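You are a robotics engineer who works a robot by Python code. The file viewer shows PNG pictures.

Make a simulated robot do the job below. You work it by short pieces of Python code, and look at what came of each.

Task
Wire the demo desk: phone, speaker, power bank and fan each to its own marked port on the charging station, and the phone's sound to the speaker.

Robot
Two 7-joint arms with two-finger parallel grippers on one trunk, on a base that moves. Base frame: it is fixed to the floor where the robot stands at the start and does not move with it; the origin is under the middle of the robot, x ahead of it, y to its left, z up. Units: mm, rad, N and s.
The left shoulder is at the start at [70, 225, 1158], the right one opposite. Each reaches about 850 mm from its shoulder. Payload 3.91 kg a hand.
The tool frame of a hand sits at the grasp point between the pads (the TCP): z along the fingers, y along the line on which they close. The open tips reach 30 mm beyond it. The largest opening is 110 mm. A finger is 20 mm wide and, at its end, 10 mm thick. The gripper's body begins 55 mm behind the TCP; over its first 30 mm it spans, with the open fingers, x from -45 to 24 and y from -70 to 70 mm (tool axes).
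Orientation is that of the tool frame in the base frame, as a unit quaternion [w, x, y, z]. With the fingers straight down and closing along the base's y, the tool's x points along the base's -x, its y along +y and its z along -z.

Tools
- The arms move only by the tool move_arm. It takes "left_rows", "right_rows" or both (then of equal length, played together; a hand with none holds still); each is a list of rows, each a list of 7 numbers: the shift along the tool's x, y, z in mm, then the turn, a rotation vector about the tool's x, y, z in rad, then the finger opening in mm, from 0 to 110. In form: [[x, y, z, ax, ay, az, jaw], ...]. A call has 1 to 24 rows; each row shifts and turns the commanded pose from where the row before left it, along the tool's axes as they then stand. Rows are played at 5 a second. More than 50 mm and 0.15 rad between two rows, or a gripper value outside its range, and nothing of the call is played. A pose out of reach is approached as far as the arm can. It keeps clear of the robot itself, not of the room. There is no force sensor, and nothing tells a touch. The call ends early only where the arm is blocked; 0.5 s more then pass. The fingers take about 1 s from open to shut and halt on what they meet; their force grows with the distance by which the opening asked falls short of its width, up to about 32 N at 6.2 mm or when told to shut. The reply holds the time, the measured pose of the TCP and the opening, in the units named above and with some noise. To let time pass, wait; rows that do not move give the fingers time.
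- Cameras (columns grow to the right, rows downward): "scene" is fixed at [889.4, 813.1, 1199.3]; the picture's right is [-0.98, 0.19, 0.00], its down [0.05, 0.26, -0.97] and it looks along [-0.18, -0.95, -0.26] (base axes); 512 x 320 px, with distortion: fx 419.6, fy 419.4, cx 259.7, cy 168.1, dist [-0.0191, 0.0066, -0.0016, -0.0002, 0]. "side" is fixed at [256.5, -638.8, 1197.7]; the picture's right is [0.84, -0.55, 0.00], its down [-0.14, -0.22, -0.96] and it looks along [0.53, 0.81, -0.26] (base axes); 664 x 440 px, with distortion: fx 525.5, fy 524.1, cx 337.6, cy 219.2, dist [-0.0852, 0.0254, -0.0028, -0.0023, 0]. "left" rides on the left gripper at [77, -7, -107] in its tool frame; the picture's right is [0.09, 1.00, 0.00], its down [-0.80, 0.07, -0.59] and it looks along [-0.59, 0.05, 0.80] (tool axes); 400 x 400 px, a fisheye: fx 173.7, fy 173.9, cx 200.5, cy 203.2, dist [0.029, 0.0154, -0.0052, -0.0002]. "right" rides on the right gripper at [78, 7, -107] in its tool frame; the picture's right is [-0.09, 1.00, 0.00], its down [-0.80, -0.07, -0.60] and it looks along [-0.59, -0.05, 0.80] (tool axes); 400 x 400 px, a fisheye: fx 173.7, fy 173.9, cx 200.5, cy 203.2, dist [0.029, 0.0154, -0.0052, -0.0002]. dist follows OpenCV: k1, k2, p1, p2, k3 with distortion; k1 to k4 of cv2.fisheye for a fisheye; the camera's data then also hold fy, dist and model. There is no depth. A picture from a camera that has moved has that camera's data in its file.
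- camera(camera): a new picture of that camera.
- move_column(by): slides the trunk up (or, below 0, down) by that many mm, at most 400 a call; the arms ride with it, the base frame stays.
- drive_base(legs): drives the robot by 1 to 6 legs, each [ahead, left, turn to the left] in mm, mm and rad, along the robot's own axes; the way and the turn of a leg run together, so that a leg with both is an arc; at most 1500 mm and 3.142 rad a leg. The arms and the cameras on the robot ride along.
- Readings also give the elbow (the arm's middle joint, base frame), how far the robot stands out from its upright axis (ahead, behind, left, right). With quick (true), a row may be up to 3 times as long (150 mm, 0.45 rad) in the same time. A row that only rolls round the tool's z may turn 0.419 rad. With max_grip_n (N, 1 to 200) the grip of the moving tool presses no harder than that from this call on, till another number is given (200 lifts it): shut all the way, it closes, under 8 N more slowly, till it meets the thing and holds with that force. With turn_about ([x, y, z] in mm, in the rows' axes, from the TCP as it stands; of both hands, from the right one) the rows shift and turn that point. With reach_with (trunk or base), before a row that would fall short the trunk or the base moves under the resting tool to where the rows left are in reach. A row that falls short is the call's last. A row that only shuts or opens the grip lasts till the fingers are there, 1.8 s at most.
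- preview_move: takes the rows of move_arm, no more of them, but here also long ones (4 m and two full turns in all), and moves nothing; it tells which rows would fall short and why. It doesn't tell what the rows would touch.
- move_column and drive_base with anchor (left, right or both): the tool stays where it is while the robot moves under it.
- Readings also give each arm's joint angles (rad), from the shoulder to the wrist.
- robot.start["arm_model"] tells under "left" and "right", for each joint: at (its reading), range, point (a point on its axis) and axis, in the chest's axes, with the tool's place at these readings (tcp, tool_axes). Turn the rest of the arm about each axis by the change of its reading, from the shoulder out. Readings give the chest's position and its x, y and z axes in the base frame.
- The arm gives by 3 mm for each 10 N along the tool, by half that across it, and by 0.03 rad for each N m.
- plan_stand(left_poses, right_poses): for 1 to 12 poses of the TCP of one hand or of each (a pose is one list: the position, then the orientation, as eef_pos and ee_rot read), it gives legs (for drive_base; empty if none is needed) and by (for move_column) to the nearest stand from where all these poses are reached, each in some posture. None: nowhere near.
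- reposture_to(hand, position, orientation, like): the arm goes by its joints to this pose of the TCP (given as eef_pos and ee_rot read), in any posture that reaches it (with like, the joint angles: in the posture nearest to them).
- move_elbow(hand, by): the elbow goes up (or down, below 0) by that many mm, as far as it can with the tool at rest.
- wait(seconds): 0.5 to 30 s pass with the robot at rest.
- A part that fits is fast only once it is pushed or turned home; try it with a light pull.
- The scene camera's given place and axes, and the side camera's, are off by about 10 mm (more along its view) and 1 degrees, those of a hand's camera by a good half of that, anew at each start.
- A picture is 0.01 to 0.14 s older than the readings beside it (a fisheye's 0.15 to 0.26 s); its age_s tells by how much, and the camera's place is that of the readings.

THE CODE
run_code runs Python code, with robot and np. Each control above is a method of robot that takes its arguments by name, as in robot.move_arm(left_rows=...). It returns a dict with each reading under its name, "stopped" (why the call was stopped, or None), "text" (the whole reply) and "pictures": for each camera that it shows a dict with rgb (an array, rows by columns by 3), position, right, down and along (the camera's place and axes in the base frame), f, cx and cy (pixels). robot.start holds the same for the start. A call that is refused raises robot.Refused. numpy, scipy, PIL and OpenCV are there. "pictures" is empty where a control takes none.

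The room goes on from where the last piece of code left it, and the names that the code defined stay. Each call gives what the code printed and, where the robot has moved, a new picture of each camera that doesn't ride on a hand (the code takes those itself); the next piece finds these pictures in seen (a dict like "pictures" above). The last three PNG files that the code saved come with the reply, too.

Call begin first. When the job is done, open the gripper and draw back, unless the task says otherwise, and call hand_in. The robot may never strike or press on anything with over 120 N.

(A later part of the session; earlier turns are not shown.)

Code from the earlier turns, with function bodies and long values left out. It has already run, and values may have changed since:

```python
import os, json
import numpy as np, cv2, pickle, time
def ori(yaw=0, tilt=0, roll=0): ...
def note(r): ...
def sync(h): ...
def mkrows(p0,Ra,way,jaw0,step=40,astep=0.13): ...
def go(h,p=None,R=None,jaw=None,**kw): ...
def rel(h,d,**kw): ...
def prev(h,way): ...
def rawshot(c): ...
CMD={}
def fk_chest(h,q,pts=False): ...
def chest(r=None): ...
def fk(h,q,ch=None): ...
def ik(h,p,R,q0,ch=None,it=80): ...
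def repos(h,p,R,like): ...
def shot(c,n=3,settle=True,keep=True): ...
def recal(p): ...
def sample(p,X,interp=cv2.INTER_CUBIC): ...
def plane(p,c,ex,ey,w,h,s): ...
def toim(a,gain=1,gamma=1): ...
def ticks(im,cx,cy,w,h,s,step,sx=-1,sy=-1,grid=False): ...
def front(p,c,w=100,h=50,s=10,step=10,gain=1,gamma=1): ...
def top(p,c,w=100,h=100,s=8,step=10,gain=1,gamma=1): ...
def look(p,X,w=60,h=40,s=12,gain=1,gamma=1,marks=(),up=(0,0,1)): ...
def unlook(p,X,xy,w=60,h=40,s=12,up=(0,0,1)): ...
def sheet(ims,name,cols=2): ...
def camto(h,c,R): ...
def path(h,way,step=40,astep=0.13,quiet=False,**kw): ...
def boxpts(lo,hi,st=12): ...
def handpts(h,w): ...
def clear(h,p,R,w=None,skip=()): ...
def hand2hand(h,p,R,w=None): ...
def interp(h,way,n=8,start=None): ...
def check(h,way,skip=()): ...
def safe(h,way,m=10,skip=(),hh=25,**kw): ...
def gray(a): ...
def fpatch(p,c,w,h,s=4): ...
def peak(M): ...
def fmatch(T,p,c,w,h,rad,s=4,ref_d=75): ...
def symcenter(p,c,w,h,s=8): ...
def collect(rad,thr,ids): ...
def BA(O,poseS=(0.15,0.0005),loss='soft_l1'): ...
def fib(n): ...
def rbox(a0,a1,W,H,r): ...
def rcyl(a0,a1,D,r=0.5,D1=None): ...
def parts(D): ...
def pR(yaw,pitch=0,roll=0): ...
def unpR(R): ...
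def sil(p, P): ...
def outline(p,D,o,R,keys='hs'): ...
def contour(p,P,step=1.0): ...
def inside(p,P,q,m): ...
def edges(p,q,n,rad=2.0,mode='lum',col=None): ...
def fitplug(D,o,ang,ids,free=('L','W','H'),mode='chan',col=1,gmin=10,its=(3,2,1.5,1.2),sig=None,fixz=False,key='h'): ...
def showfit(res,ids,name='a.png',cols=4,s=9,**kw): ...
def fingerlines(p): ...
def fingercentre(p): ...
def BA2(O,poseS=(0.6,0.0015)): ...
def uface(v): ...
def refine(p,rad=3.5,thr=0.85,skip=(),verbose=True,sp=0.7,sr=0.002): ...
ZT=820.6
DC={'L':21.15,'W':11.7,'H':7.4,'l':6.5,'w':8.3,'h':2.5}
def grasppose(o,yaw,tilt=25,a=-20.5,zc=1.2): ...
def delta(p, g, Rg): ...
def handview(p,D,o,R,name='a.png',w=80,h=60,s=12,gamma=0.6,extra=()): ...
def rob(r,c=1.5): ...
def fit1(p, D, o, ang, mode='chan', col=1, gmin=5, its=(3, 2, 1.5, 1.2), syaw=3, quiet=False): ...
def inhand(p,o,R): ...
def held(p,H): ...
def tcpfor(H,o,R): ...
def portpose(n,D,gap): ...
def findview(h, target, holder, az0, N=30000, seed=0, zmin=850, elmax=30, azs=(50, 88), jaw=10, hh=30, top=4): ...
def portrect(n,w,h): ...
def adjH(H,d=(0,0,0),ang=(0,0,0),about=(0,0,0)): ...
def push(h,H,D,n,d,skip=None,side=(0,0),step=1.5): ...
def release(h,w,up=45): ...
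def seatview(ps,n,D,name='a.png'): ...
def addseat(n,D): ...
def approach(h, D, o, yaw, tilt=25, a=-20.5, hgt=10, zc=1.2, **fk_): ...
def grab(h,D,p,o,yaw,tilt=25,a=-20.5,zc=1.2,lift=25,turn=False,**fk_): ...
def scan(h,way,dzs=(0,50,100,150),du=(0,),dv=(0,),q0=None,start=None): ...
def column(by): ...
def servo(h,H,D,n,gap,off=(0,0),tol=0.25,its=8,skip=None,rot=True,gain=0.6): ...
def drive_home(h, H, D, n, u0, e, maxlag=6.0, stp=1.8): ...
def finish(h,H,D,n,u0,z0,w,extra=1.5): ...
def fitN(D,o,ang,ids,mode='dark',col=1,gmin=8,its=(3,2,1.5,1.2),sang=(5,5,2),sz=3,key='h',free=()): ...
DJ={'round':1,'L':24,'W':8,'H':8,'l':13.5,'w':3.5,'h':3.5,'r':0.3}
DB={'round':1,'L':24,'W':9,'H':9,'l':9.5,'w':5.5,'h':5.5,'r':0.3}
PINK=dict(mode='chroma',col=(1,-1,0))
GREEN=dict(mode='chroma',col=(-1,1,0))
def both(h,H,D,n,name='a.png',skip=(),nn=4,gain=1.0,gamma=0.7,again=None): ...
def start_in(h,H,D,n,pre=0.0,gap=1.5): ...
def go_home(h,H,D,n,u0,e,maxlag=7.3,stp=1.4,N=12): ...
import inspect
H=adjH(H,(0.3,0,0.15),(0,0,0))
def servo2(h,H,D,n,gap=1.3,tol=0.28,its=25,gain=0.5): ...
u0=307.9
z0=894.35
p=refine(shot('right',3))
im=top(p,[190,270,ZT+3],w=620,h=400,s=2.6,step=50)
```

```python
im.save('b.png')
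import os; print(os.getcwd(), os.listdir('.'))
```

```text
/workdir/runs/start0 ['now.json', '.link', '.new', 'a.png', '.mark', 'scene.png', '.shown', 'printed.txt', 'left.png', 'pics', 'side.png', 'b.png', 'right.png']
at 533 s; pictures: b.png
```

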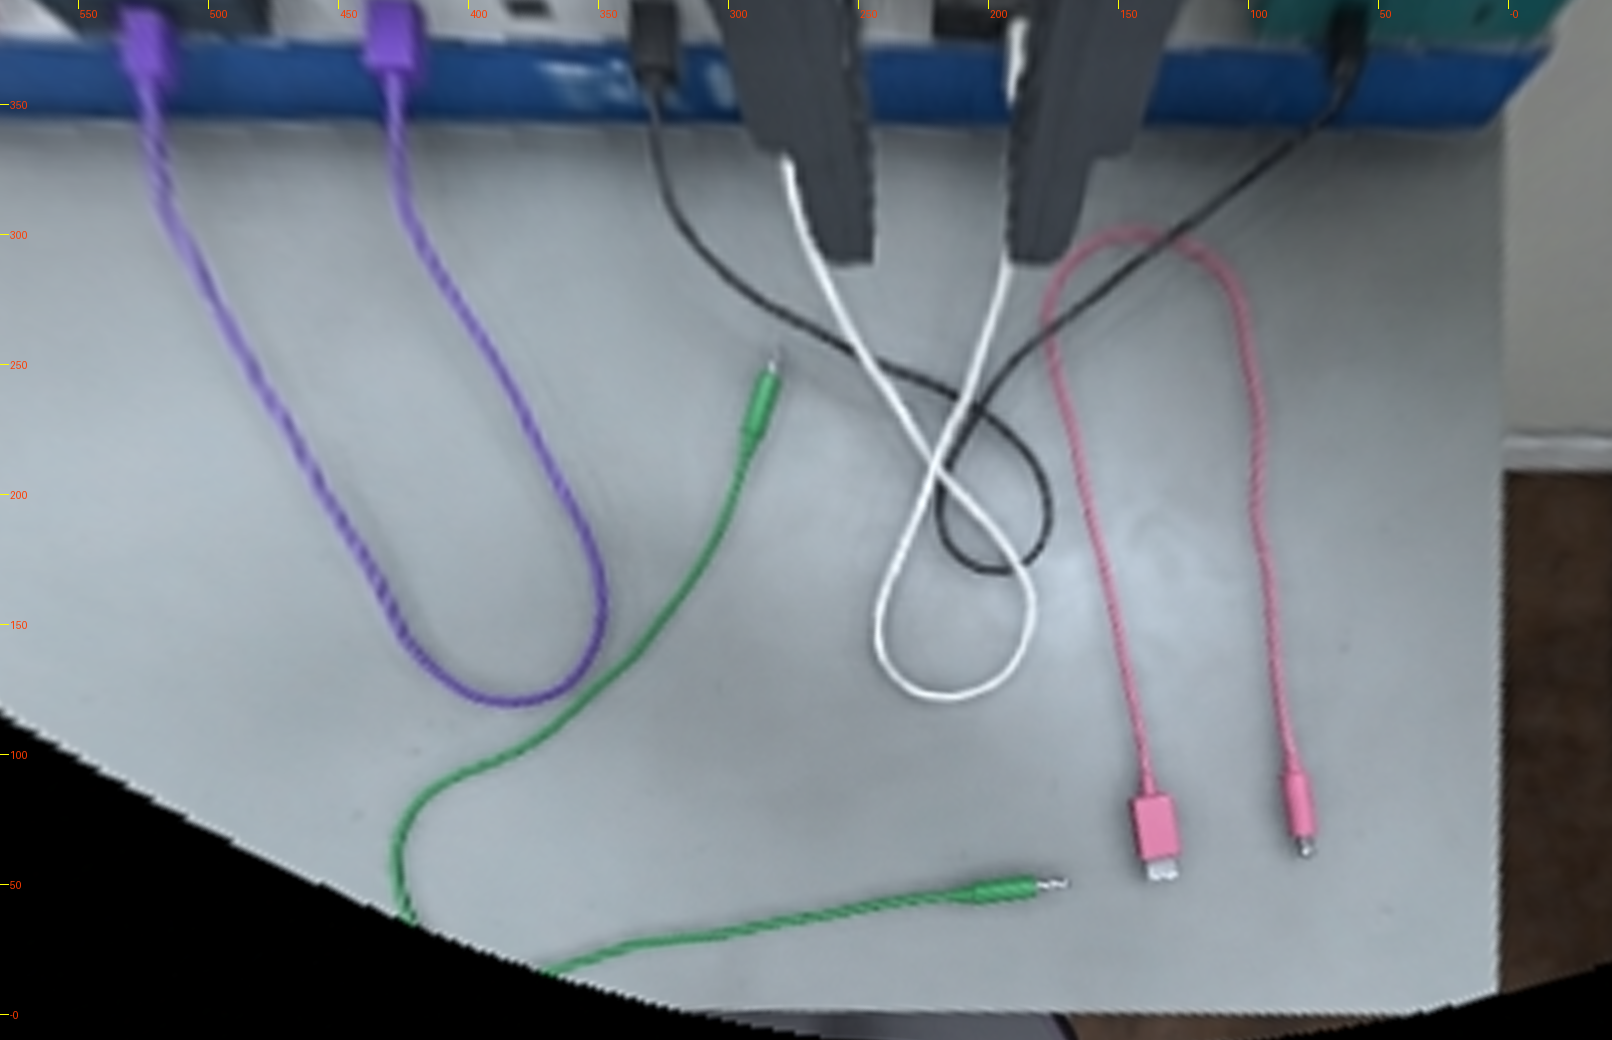

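```python
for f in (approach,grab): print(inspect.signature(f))
print(GREEN,PINK,DJ,DB)
o,R=fit1(p,DJ,np.array([247,284,ZT+4.0]),(-13,0,0),**GREEN); print(o,unpR(R))
yaw=unpR(R)[0]
g,Rg=grasppose(o,yaw,tilt=20,a=-21,zc=0.7); print(g)
safe('right',[(g+[-5,0,90],Rg,20),(g+[0,0,40],Rg,20)],quiet=True)
p,o,yaw=approach('right',DJ,o,yaw,20,-21,0.7,**GREEN)
print(o,yaw)
```

```text
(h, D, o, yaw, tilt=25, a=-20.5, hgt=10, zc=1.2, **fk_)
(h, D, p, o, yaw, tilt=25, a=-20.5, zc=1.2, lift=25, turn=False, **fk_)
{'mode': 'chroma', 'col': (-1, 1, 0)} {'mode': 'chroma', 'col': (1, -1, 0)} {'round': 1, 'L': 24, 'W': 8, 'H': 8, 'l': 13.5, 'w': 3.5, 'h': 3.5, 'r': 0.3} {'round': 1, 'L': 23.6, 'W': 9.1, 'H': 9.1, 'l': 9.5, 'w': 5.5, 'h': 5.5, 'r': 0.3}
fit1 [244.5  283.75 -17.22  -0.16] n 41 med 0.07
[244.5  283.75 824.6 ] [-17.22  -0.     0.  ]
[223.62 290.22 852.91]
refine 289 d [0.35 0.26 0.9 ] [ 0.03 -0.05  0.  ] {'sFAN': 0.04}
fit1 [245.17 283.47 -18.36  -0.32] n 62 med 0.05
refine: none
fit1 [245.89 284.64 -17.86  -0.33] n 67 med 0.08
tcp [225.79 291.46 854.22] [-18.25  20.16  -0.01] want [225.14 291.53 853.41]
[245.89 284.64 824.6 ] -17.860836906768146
at 537 s; pictures: scene, side, a.png
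```

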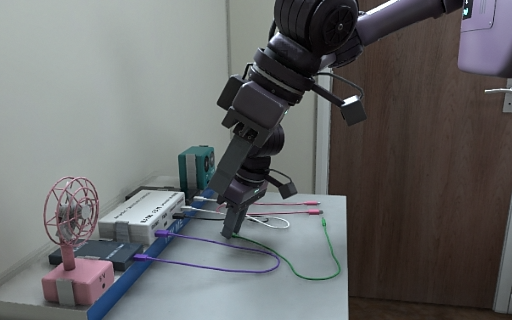

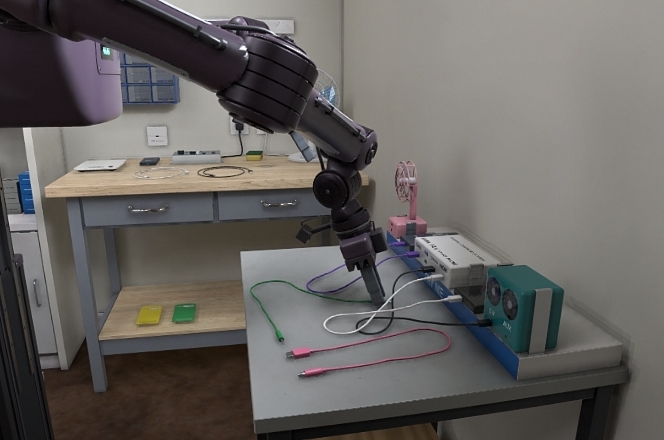

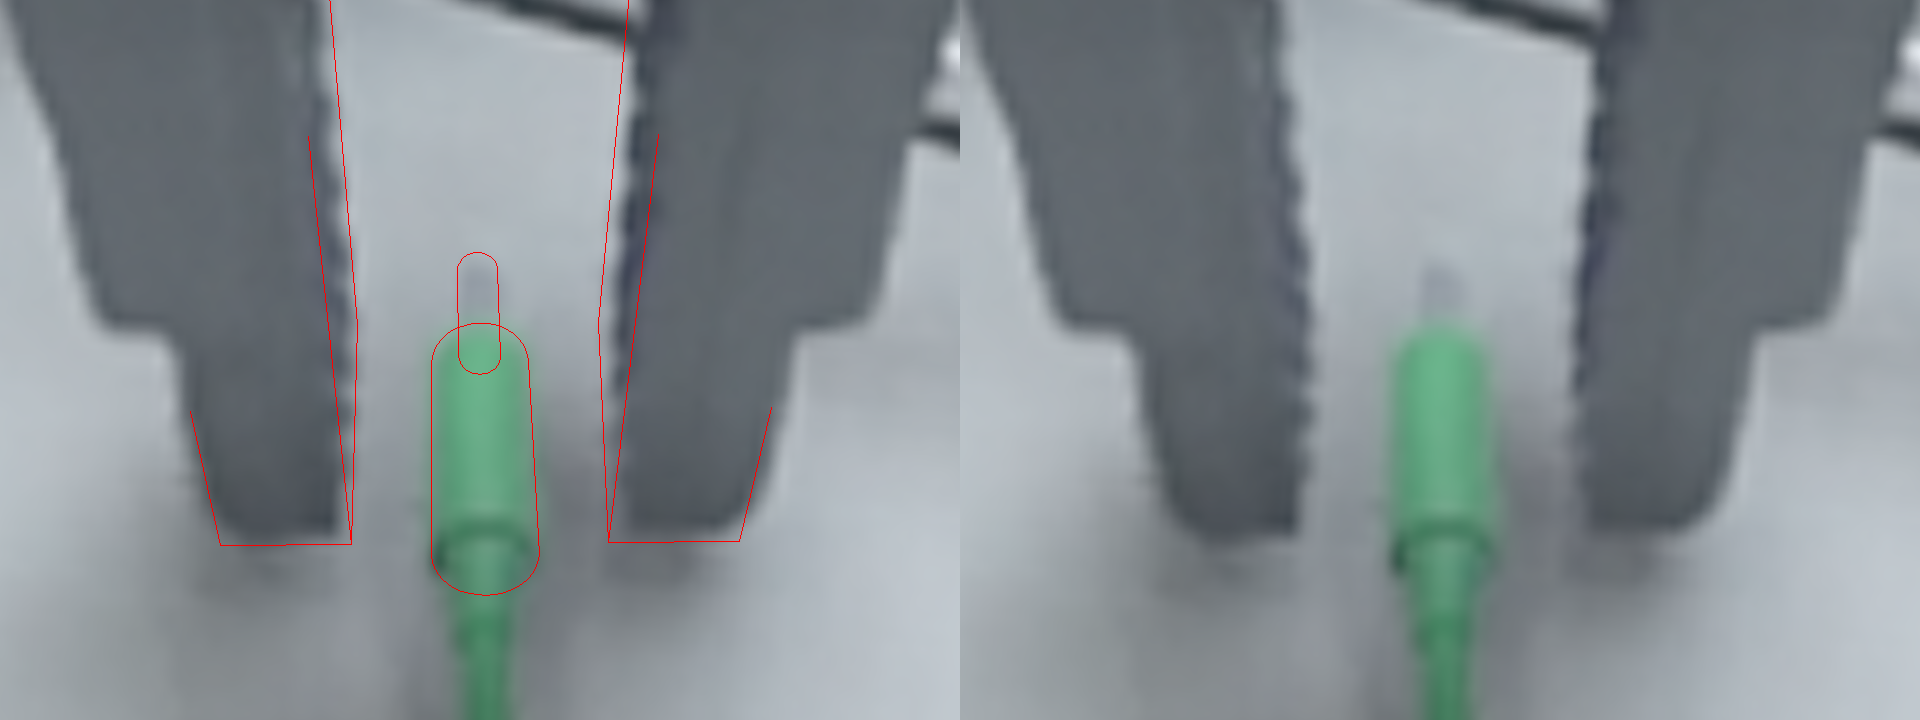

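```python
H=grab('right',DJ,p,o,yaw,20,-21,0.7,25,**GREEN); print(H)
```

```text
refine: none
fit1 [245.09 283.31 -18.59  -0.27] n 67 med 0.07
tcp [224.19 289.88 852.73] [-18.31  20.17  -0.  ] inhand [-10.86   0.33  33.95]
w 6.7
w 6.7
(array([-10.86,   0.  ,  33.95]), array([[-0.94,  0.  , -0.34],
       [ 0.  ,  1.  ,  0.  ],
       [ 0.34,  0.  , -0.94]]))
at 541 s; pictures: scene, side, a.png
```

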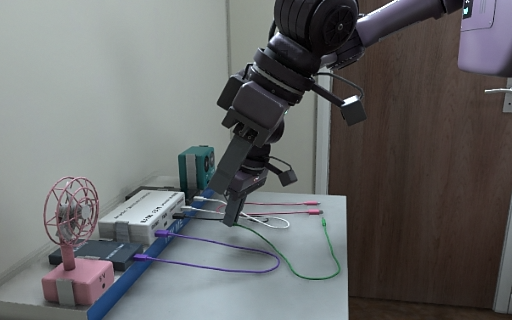

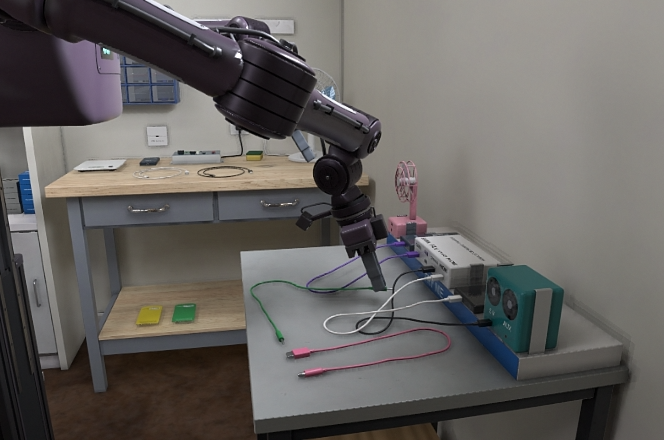

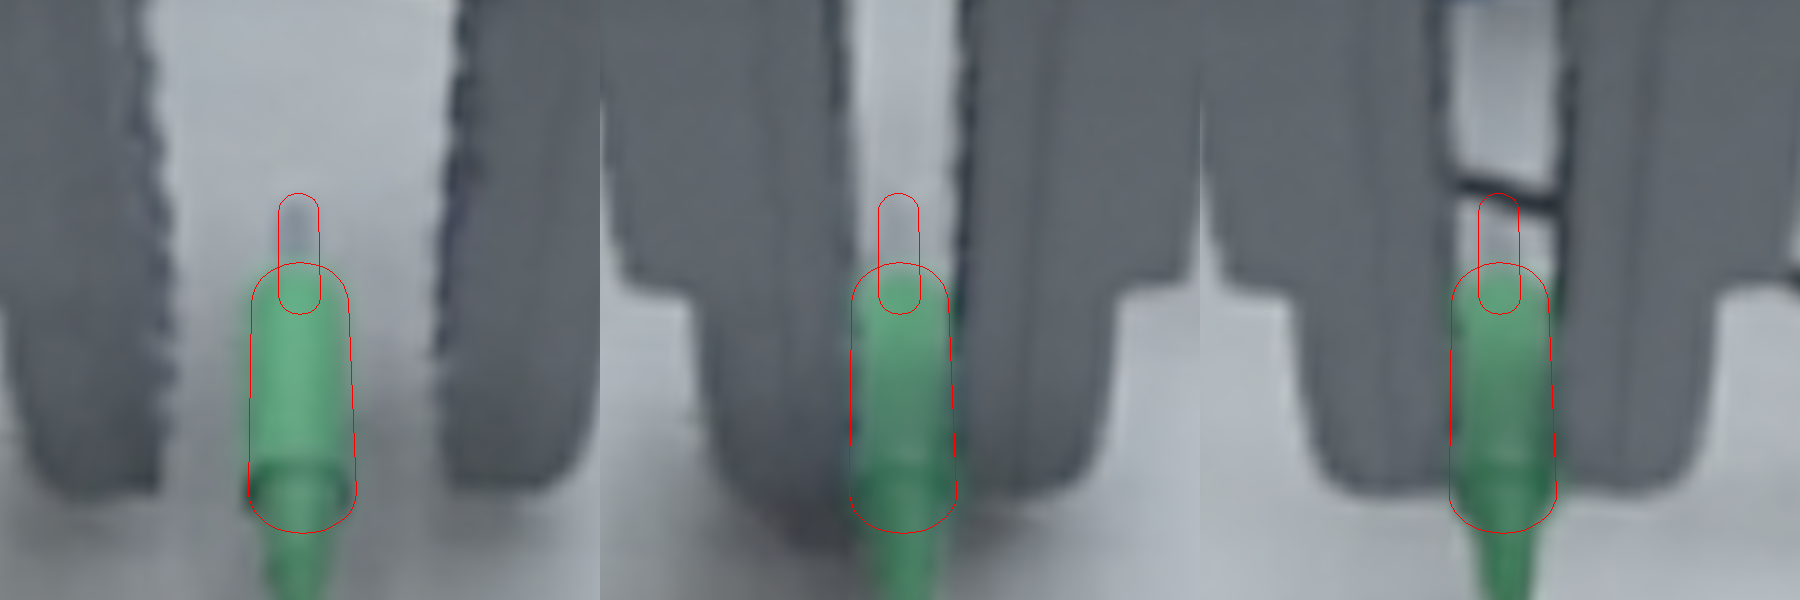

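```python
H=adjH(H,(0,-0.3,0),(0,0,0))
tp,tR=tcpfor(H,*portpose('phJ',DJ,14)); print(tp,tR)
safe('right',[([225,285,990],ori(-10,20)),([245,165,990],tR),([275,157,935],tR),(tp+[-3,0,8],tR),(tp,tR)],quiet=True,step=25)
safe('left',[([200,480,1030],ori(-20,55,-10)),([290,350,1015],ori(-35,68,-25)),([362,276,970],ori(-40,72,-30),10)],quiet=True)
e=servo('right',H,DJ,'phJ',9,tol=0.5,its=3)
p,v=both('right',H,DJ,'phJ',skip=())
```

```text
[293.64 156.95 890.94] [[-0.94  0.01  0.34]
 [ 0.01  1.   -0.  ]
 [-0.34  0.   -0.94]]
 tip-port [-14.16  -2.76  -2.79] ang [-0.67  0.04  0.02] lm 7 cmd [293.64 156.95 890.94]
 tip-port [-8.96 -1.09 -0.7 ] ang [-0.66  0.05  0.01] lm 7 cmd [298.31 159.19 893.23]
 tip-port [-9.81  0.98 -0.82] ang [-0.66 -0.05 -0.  ] lm 6 cmd [298.29 159.84 893.65]
 tip-port [-9.19  0.43  0.09] ang [-0.67  0.12 -0.01] lm 7 cmd [298.78 159.25 894.14]
refine 298 d [-0.23 -0.76  0.04] [-0.06 -0.02 -0.05] {'aux': 0.04, 't5v': 0.08, 'taux': 0.07, 'tSPK': 0.09, 'tPH': 0.02, 'sFAN': 0.09, 'tFAN': 0.07}
refine 299 d [ 0.4  -0.72 -1.79] [ 0.05 -0.04 -0.03] {'tSPK': 0.11, 'tPH': 0.06, 'sFAN': 0.03, 'tFAN': 0.04}
tip-port [-9.23  0.49  0.07] ang [-0.67  0.11 -0.  ]
at 554 s; pictures: scene, side, a.png
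```

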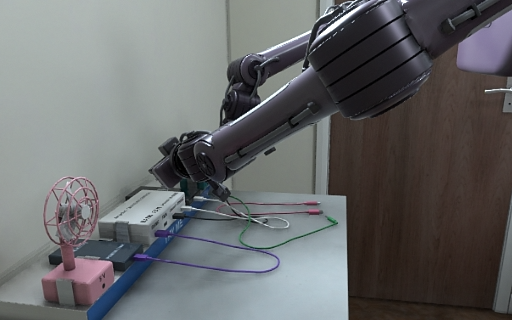

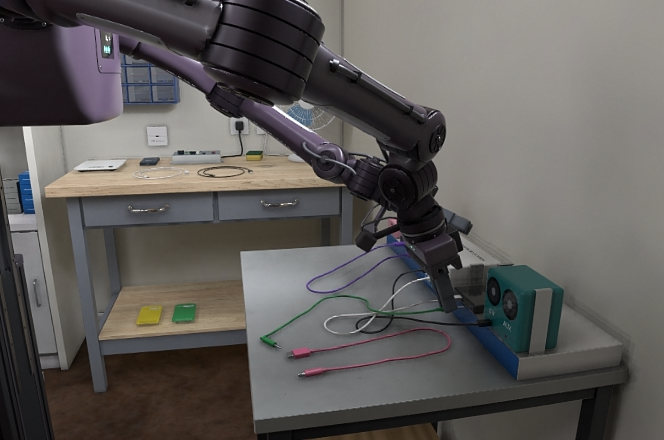

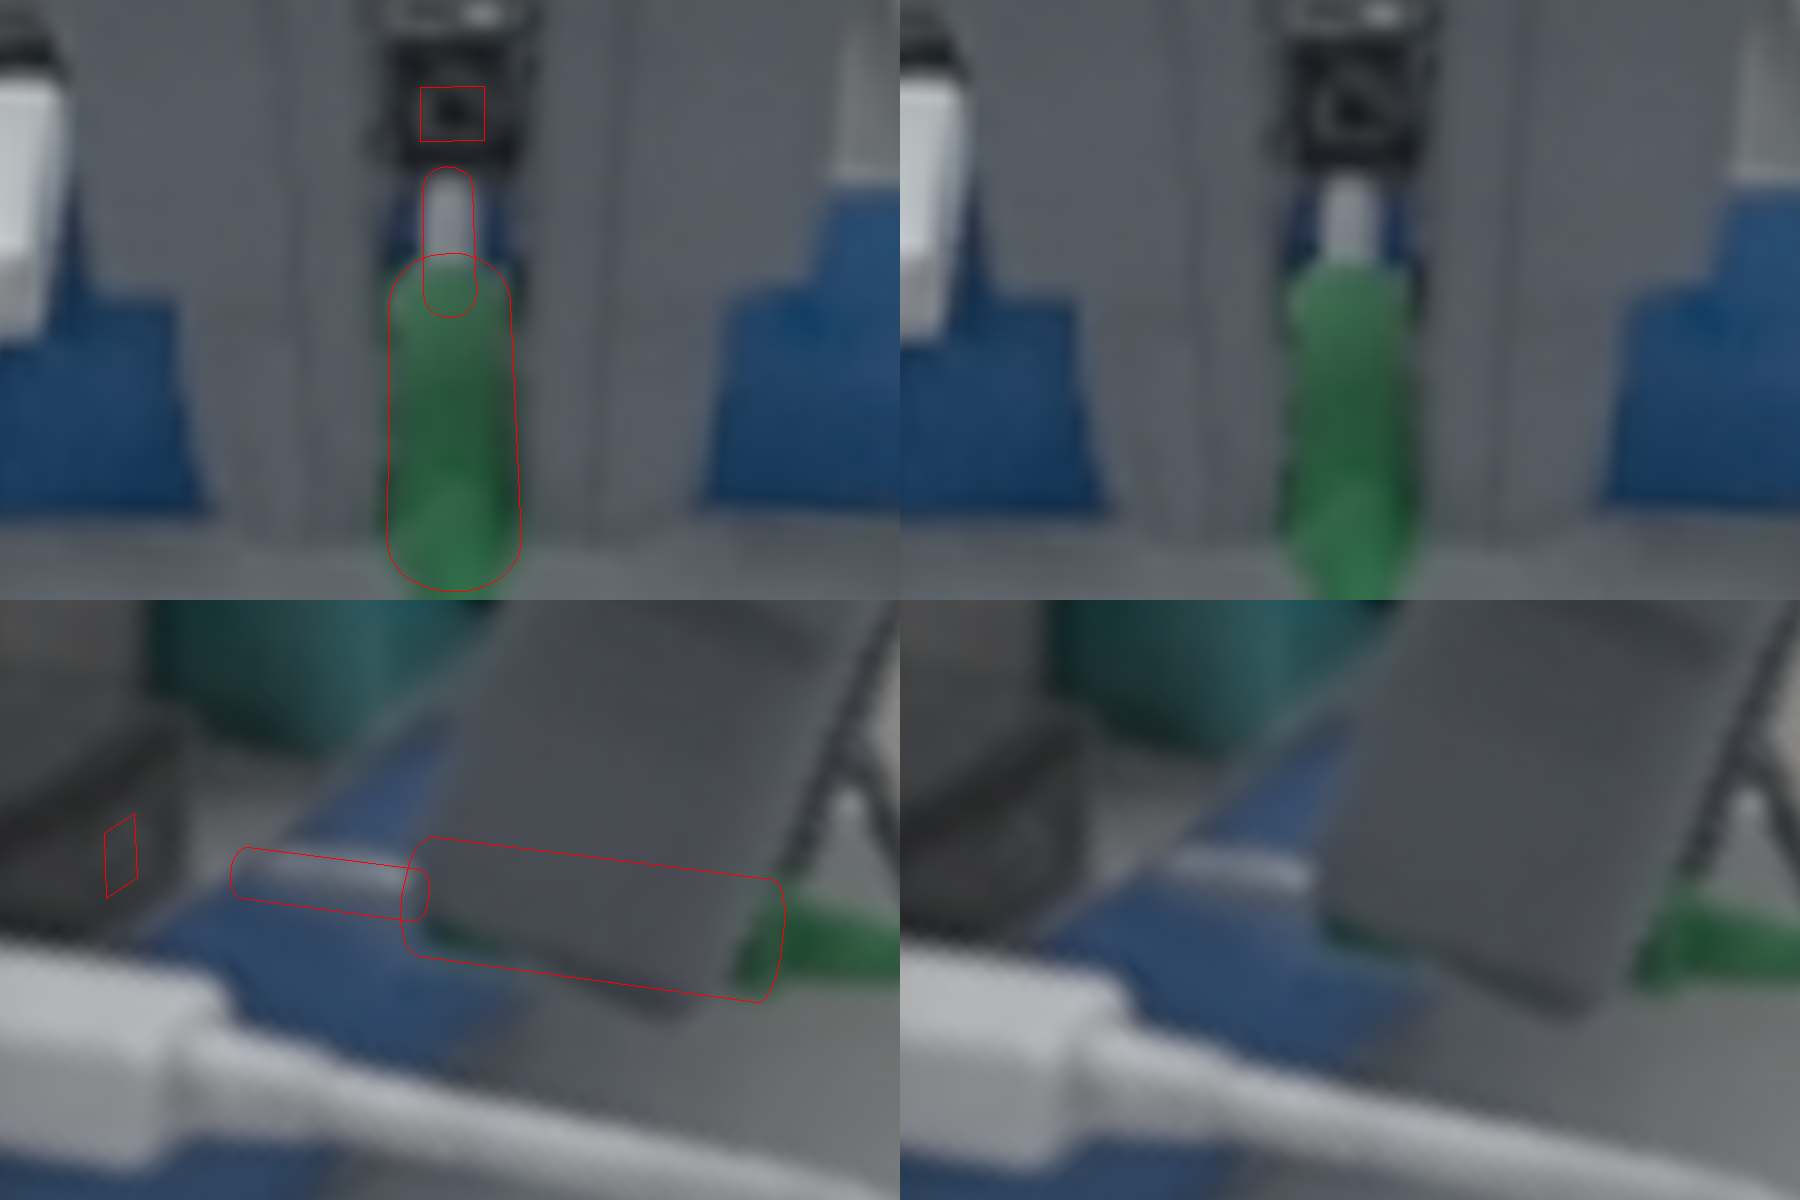

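```python
H=adjH(H,(-0.7,0,0.3),(0,0,0))
e=servo('right',H,DJ,'phJ',2.5,tol=0.35,its=6)
p,v=both('right',H,DJ,'phJ',skip=('phJ',),nn=6,gain=1.6)
```

```text
tip-port [-9.91  0.49  0.37] ang [-0.66  0.12  0.  ] lm 7 cmd [298.78 159.25 894.14]
 tip-port [-2.63  0.    0.19] ang [-0.68  0.08 -0.  ] lm 6 cmd [305.69 158.92 893.92]
refine 302 d [ 0.51 -0.32  0.68] [-0.08 -0.03 -0.02] {'aux': 0.08, 't5v': 0.13, 'taux': 0.06, 'tPH': 0.01, 'sFAN': 0.07, 'tFAN': 0.04}
refine 303 d [ 0.4  -0.69 -1.8 ] [ 0.04 -0.04 -0.03] {'tSPK': 0.11, 'tPH': 0.06, 'sFAN': 0.03, 'tFAN': 0.04}
tip-port [-2.64 -0.12  0.09] ang [-0.7   0.07 -0.02]
at 556 s; pictures: scene, side, a.png
```

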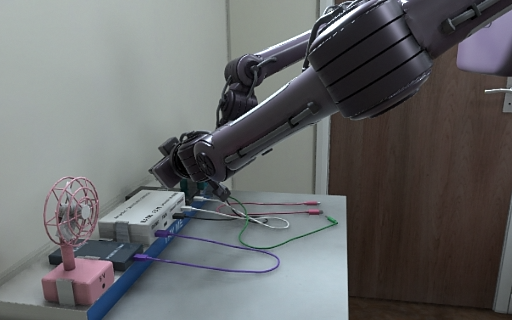

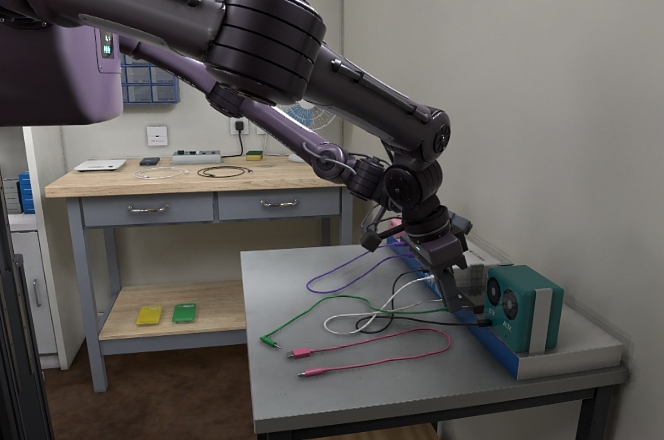

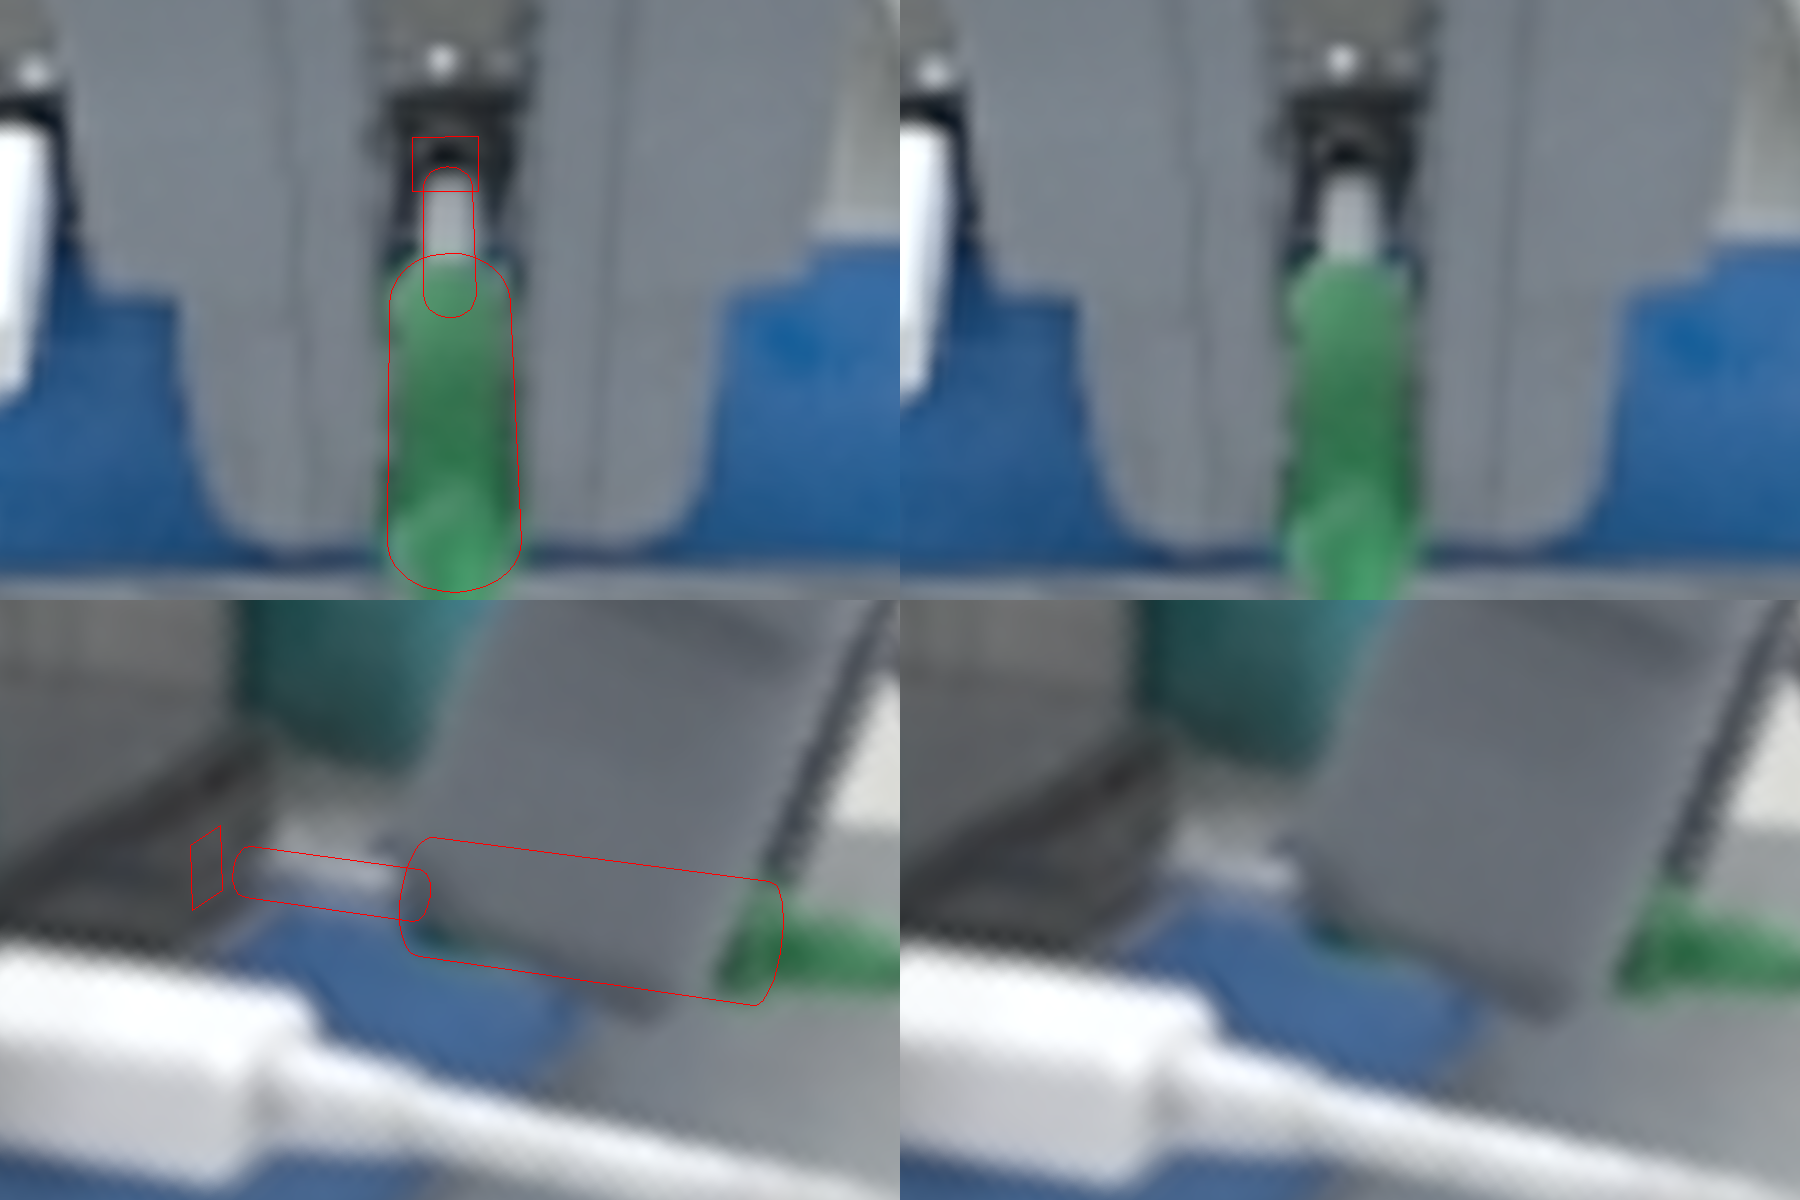

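```python
u0=CMD['right'][0][0]+2.64; z0=CMD['right'][0][2]-0.3
e=push('right',H,DJ,'phJ',2.0,side=(0.05,-0.3))
for k in range(3):
    e=push('right',H,DJ,'phJ',1.4,side=(float(np.clip(-0.5*e[1],-.3,.3)),float(np.clip(-0.5*(e[2]+0.25),-.3,.3))))
    print('lag',CMD['right'][0][0]-u0-e[0])
```

```text
push 2.0 tip-port [-0.76  0.63 -0.1 ] ang [-0.68  0.03 -0.02] lm 7 cmd [307.69 158.96 893.62] read-cmd [-0.04 -1.32 -3.02] w 6.7
 push 1.4 tip-port [ 0.73  0.34 -0.26] ang [-0.69  0.15 -0.01] lm 7 cmd [309.09 158.65 893.54] read-cmd [ 0.47 -0.67 -3.04] w 6.7
lag 0.026087179278967754
 push 1.4 tip-port [ 1.11 -0.18  0.74] ang [-0.68  0.03 -0.01] lm 7 cmd [310.49 158.47 893.54] read-cmd [-1.48 -1.8  -1.24] w 6.7
lag 1.048548867597594
 push 1.4 tip-port [2.77 0.05 0.03] ang [-0.76 -0.05 -0.07] lm 6 cmd [311.89 158.55 893.24] read-cmd [-1.01 -0.91 -2.04] w 6.7
lag 0.783626309500784
at 560 s; pictures: scene, side
```

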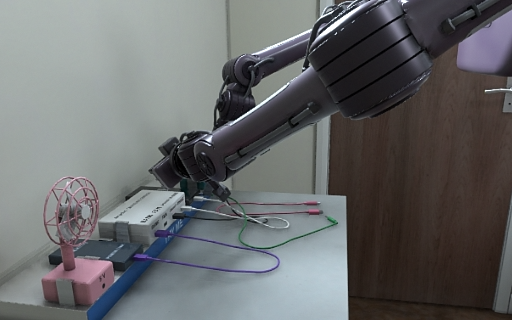

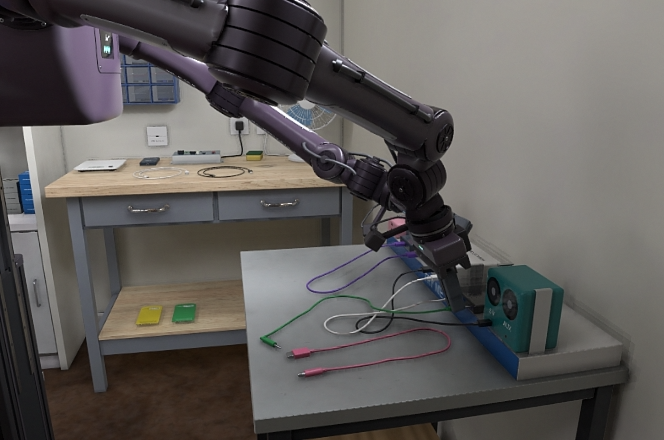

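```python
def go_home2(h,H,D,n,u0,e,maxlag=7.3,stp=1.4,N=16,stopat=None):
    z00=CMD[h][0][2]
    for k in range(N):
        lag=CMD[h][0][0]-u0-e[0]
        dz=float(np.clip((z00-0.22*max(lag-1,0))-CMD[h][0][2],-0.3,0.3))
        e=push(h,H,D,n,stp,side=(float(np.clip(-0.25*e[1],-0.12,0.12)),dz)); lag=CMD[h][0][0]-u0-e[0]; print('   lag',round(lag,2))
        if e[0]>(stopat or D['l']-0.6) or lag>maxlag or (e[0]<1.5 and lag>4.5): break
    return e
e=go_home2('right',H,DJ,'phJ',u0,e,maxlag=6.5)
p,v=both('right',H,DJ,'phJ',skip=('phJ',),nn=4,gain=1.6)
```

```text
push 1.4 tip-port [ 3.68 -0.01  0.08] ang [-0.68 -0.12 -0.03] lm 6 cmd [313.29 158.53 893.24] read-cmd [-2.68 -1.54 -2.44] w 6.7
   lag 1.28
 push 1.4 tip-port [4.33 0.01 0.08] ang [-0.64 -0.31 -0.05] lm 6 cmd [314.69 158.53 893.18] read-cmd [-1.91 -1.3  -1.58] w 6.7
   lag 2.02
 push 1.4 tip-port [ 6.59 -0.03  0.05] ang [-0.66 -0.17 -0.09] lm 7 cmd [316.09 158.52 893.02] read-cmd [-1.01 -1.12 -1.72] w 6.7
   lag 1.17
 push 1.4 tip-port [7.48 0.03 0.05] ang [-0.66 -0.18 -0.07] lm 7 cmd [317.49 158.52 893.2 ] read-cmd [-1.72 -2.56 -2.6 ] w 6.7
   lag 1.68
 push 1.4 tip-port [ 7.88 -0.03  0.08] ang [-0.61 -0.29 -0.08] lm 7 cmd [318.89 158.5  893.09] read-cmd [-2.58 -2.54 -2.49] w 6.7
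   lag 2.68
 push 1.4 tip-port [ 8.52  0.   -0.21] ang [-0.62 -0.41 -0.13] lm 7 cmd [320.29 158.5  892.87] read-cmd [-3.69 -0.59 -1.27] w 6.7
   lag 3.44
 push 1.4 tip-port [ 9.27 -0.07 -0.69] ang [-0.64 -0.47 -0.19] lm 7 cmd [321.69 158.49 892.7 ] read-cmd [-4.7  -1.29 -3.  ] w 6.7
   lag 4.09
 push 1.4 tip-port [10.09 -0.06 -1.12] ang [-0.56 -0.69 -0.12] lm 7 cmd [323.09 158.5  892.56] read-cmd [-4.09 -0.92 -1.76] w 6.7
   lag 4.67
 push 1.4 tip-port [10.4  -0.03 -1.18] ang [-0.35 -0.79  0.02] lm 7 cmd [324.49 158.51 892.43] read-cmd [-5.23 -1.04 -1.63] w 6.7
   lag 5.75
right t 569.7 pos [318.33 157.1  890.  ] ori [-0.39 19.42 -0.27] w 6.7 | err [-7.56 -1.41 -2.2 ] [-0.26  0.75 -0.06] q [ 1.24  0.41 -1.65  1.06 -0.95 -0.36  2.14]
 push 1.4 tip-port [10.97 -0.03 -1.5 ] ang [-0.33 -0.8  -0.  ] lm 7 cmd [325.89 158.51 892.2 ] read-cmd [-7.21 -1.48 -2.4 ] w 6.7
   lag 6.58
refine 318 d [-0.09  0.95  1.51] [ 0.05 -0.04  0.02] {'aux': 0.07, 't5v': 0.07, 'taux': 0.02, 'tSPK': 0.04, 'tPH': 0.06, 'sFAN': 0.08, 'tFAN': 0.04}
refine 319 d [-0.62 -1.06  0.6 ] [ 0.01  0.02 -0.03] {'tSPK': 0.08, 'tPH': 0.03, 'sFAN': 0.04, 'tFAN': 0.03}
tip-port [11.23 -0.03 -1.6 ] ang [-0.3  -0.72  0.03]
at 571 s; pictures: scene, side, a.png
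```

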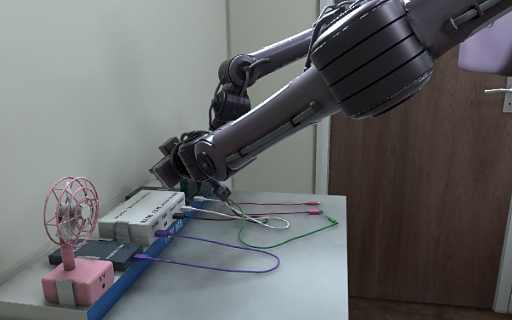

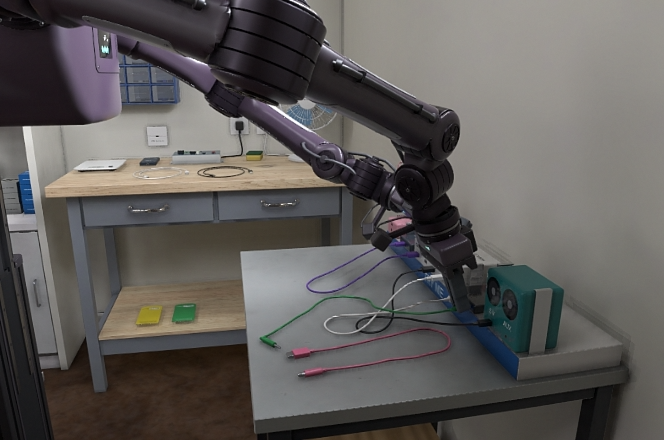

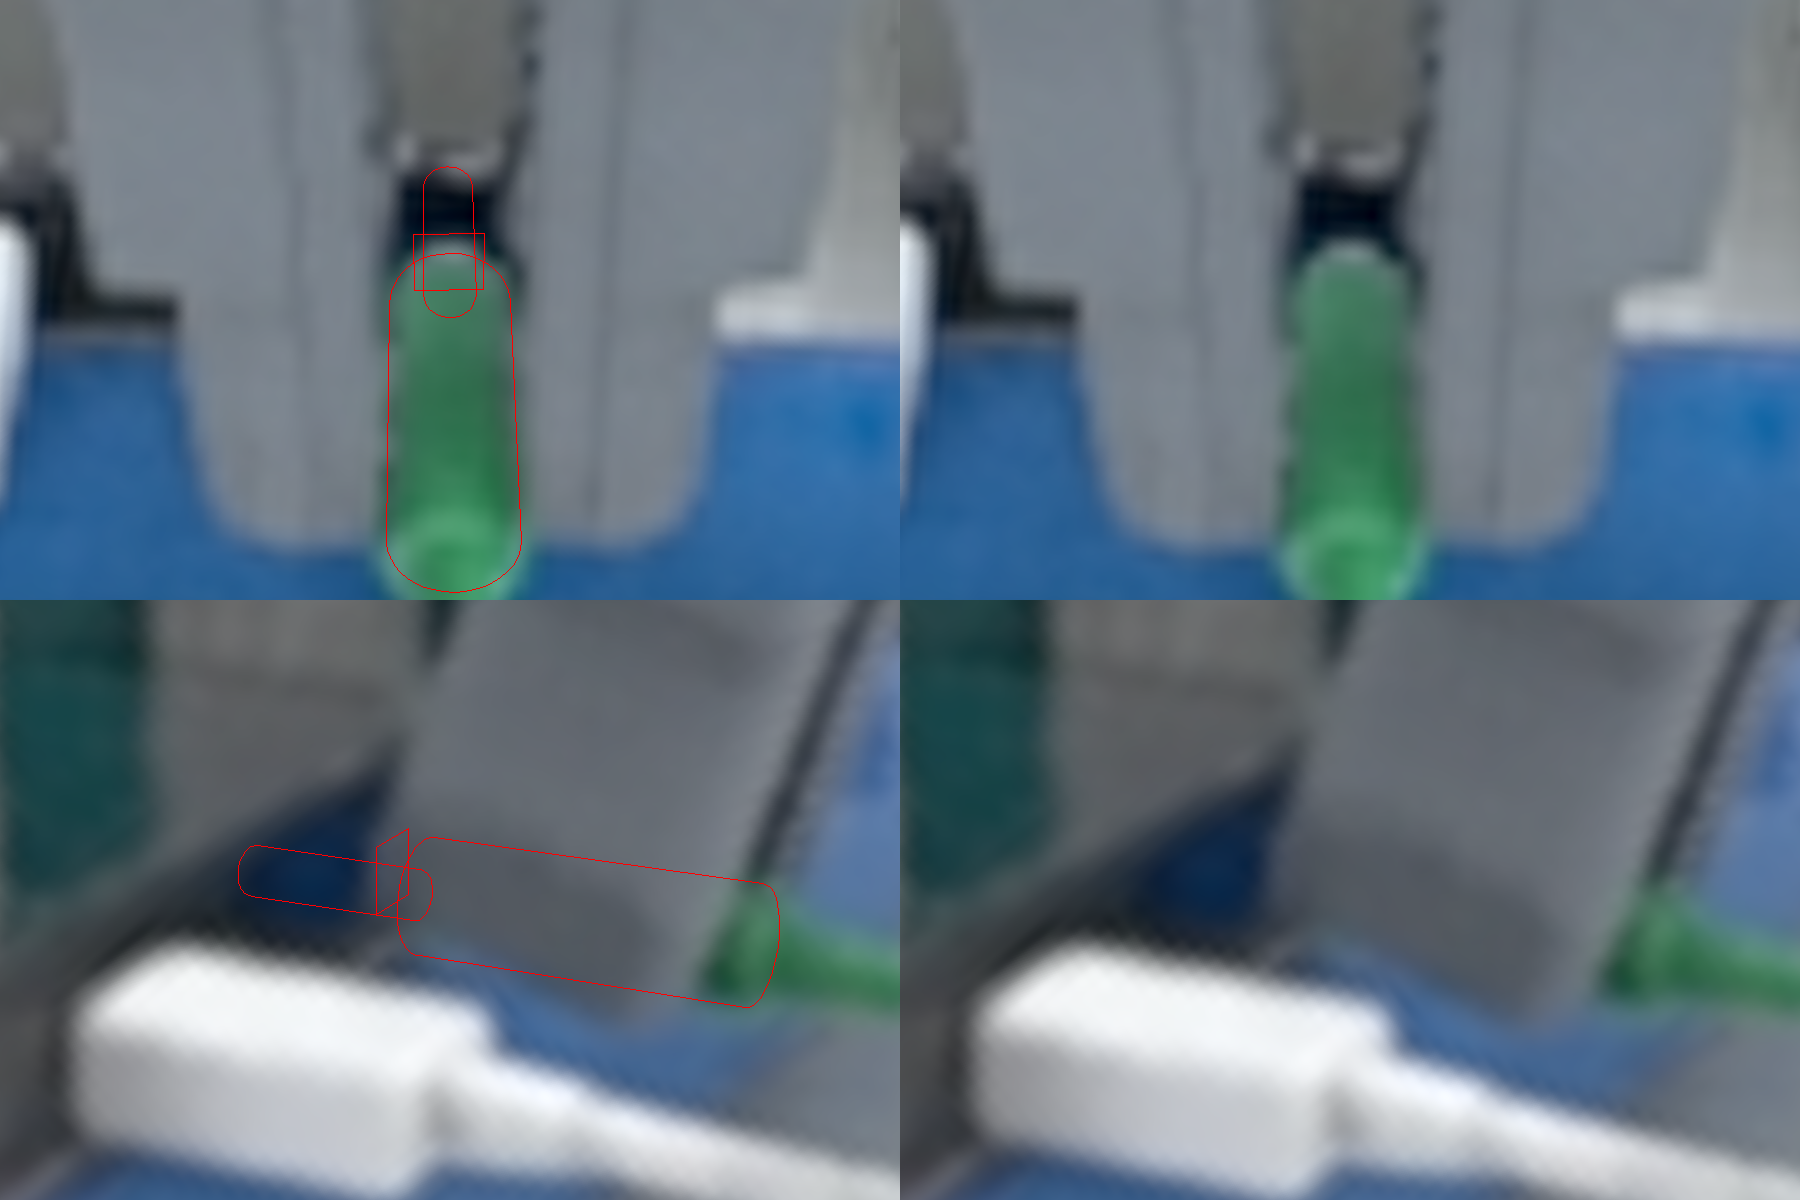

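```python
e=push('right',H,DJ,'phJ',-3.0,side=(0,0.8))
for k in range(4):
    if e[2]>-0.25: break
    e=push('right',H,DJ,'phJ',0,side=(0,0.6))
print('lag',CMD['right'][0][0]-u0-e[0])
p,v=both('right',H,DJ,'phJ',skip=('phJ',),nn=4,gain=1.6)
```

```text
push -3.0 tip-port [11.56 -0.04 -1.46] ang [-0.41 -0.36  0.03] lm 7 cmd [322.89 158.53 893.  ] read-cmd [-3.34 -1.26 -2.6 ] w 6.7
 push 0 tip-port [11.57 -0.05 -1.4 ] ang [-0.41 -0.33  0.04] lm 7 cmd [322.89 158.53 893.6 ] read-cmd [-3.34 -1.26 -3.2 ] w 6.7
 push 0 tip-port [11.65 -0.06 -0.35] ang [-0.44 -0.46  0.04] lm 7 cmd [322.89 158.53 894.2 ] read-cmd [-2.57 -1.27 -3.8 ] w 6.7
 push 0 tip-port [11.66 -0.05 -0.29] ang [-0.44 -0.46  0.04] lm 7 cmd [322.89 158.53 894.8 ] read-cmd [-2.57 -1.27 -4.4 ] w 6.7
 push 0 tip-port [11.65 -0.06  0.34] ang [-0.32 -0.42  0.16] lm 7 cmd [322.89 158.53 895.4 ] read-cmd [-3.44 -2.06 -3.6 ] w 6.7
lag 2.9048534061784252
refine 325 d [0.57 0.3  0.12] [-0.1  -0.03 -0.01] {'aux': 0.13, 't5v': 0.12, 'taux': 0.03, 'tSPK': 0.02, 'tPH': 0.06, 'sFAN': 0.09, 'tFAN': 0.02}
refine 326 d [ 0.26 -0.95 -0.69] [ 0.03 -0.03 -0.04] {'tSPK': 0.09, 'tPH': 0.01, 'sFAN': 0.05, 'tFAN': 0.04}
tip-port [11.65 -0.06  0.39] ang [-0.33 -0.41  0.16]
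at 576 s; pictures: scene, side, a.png
```

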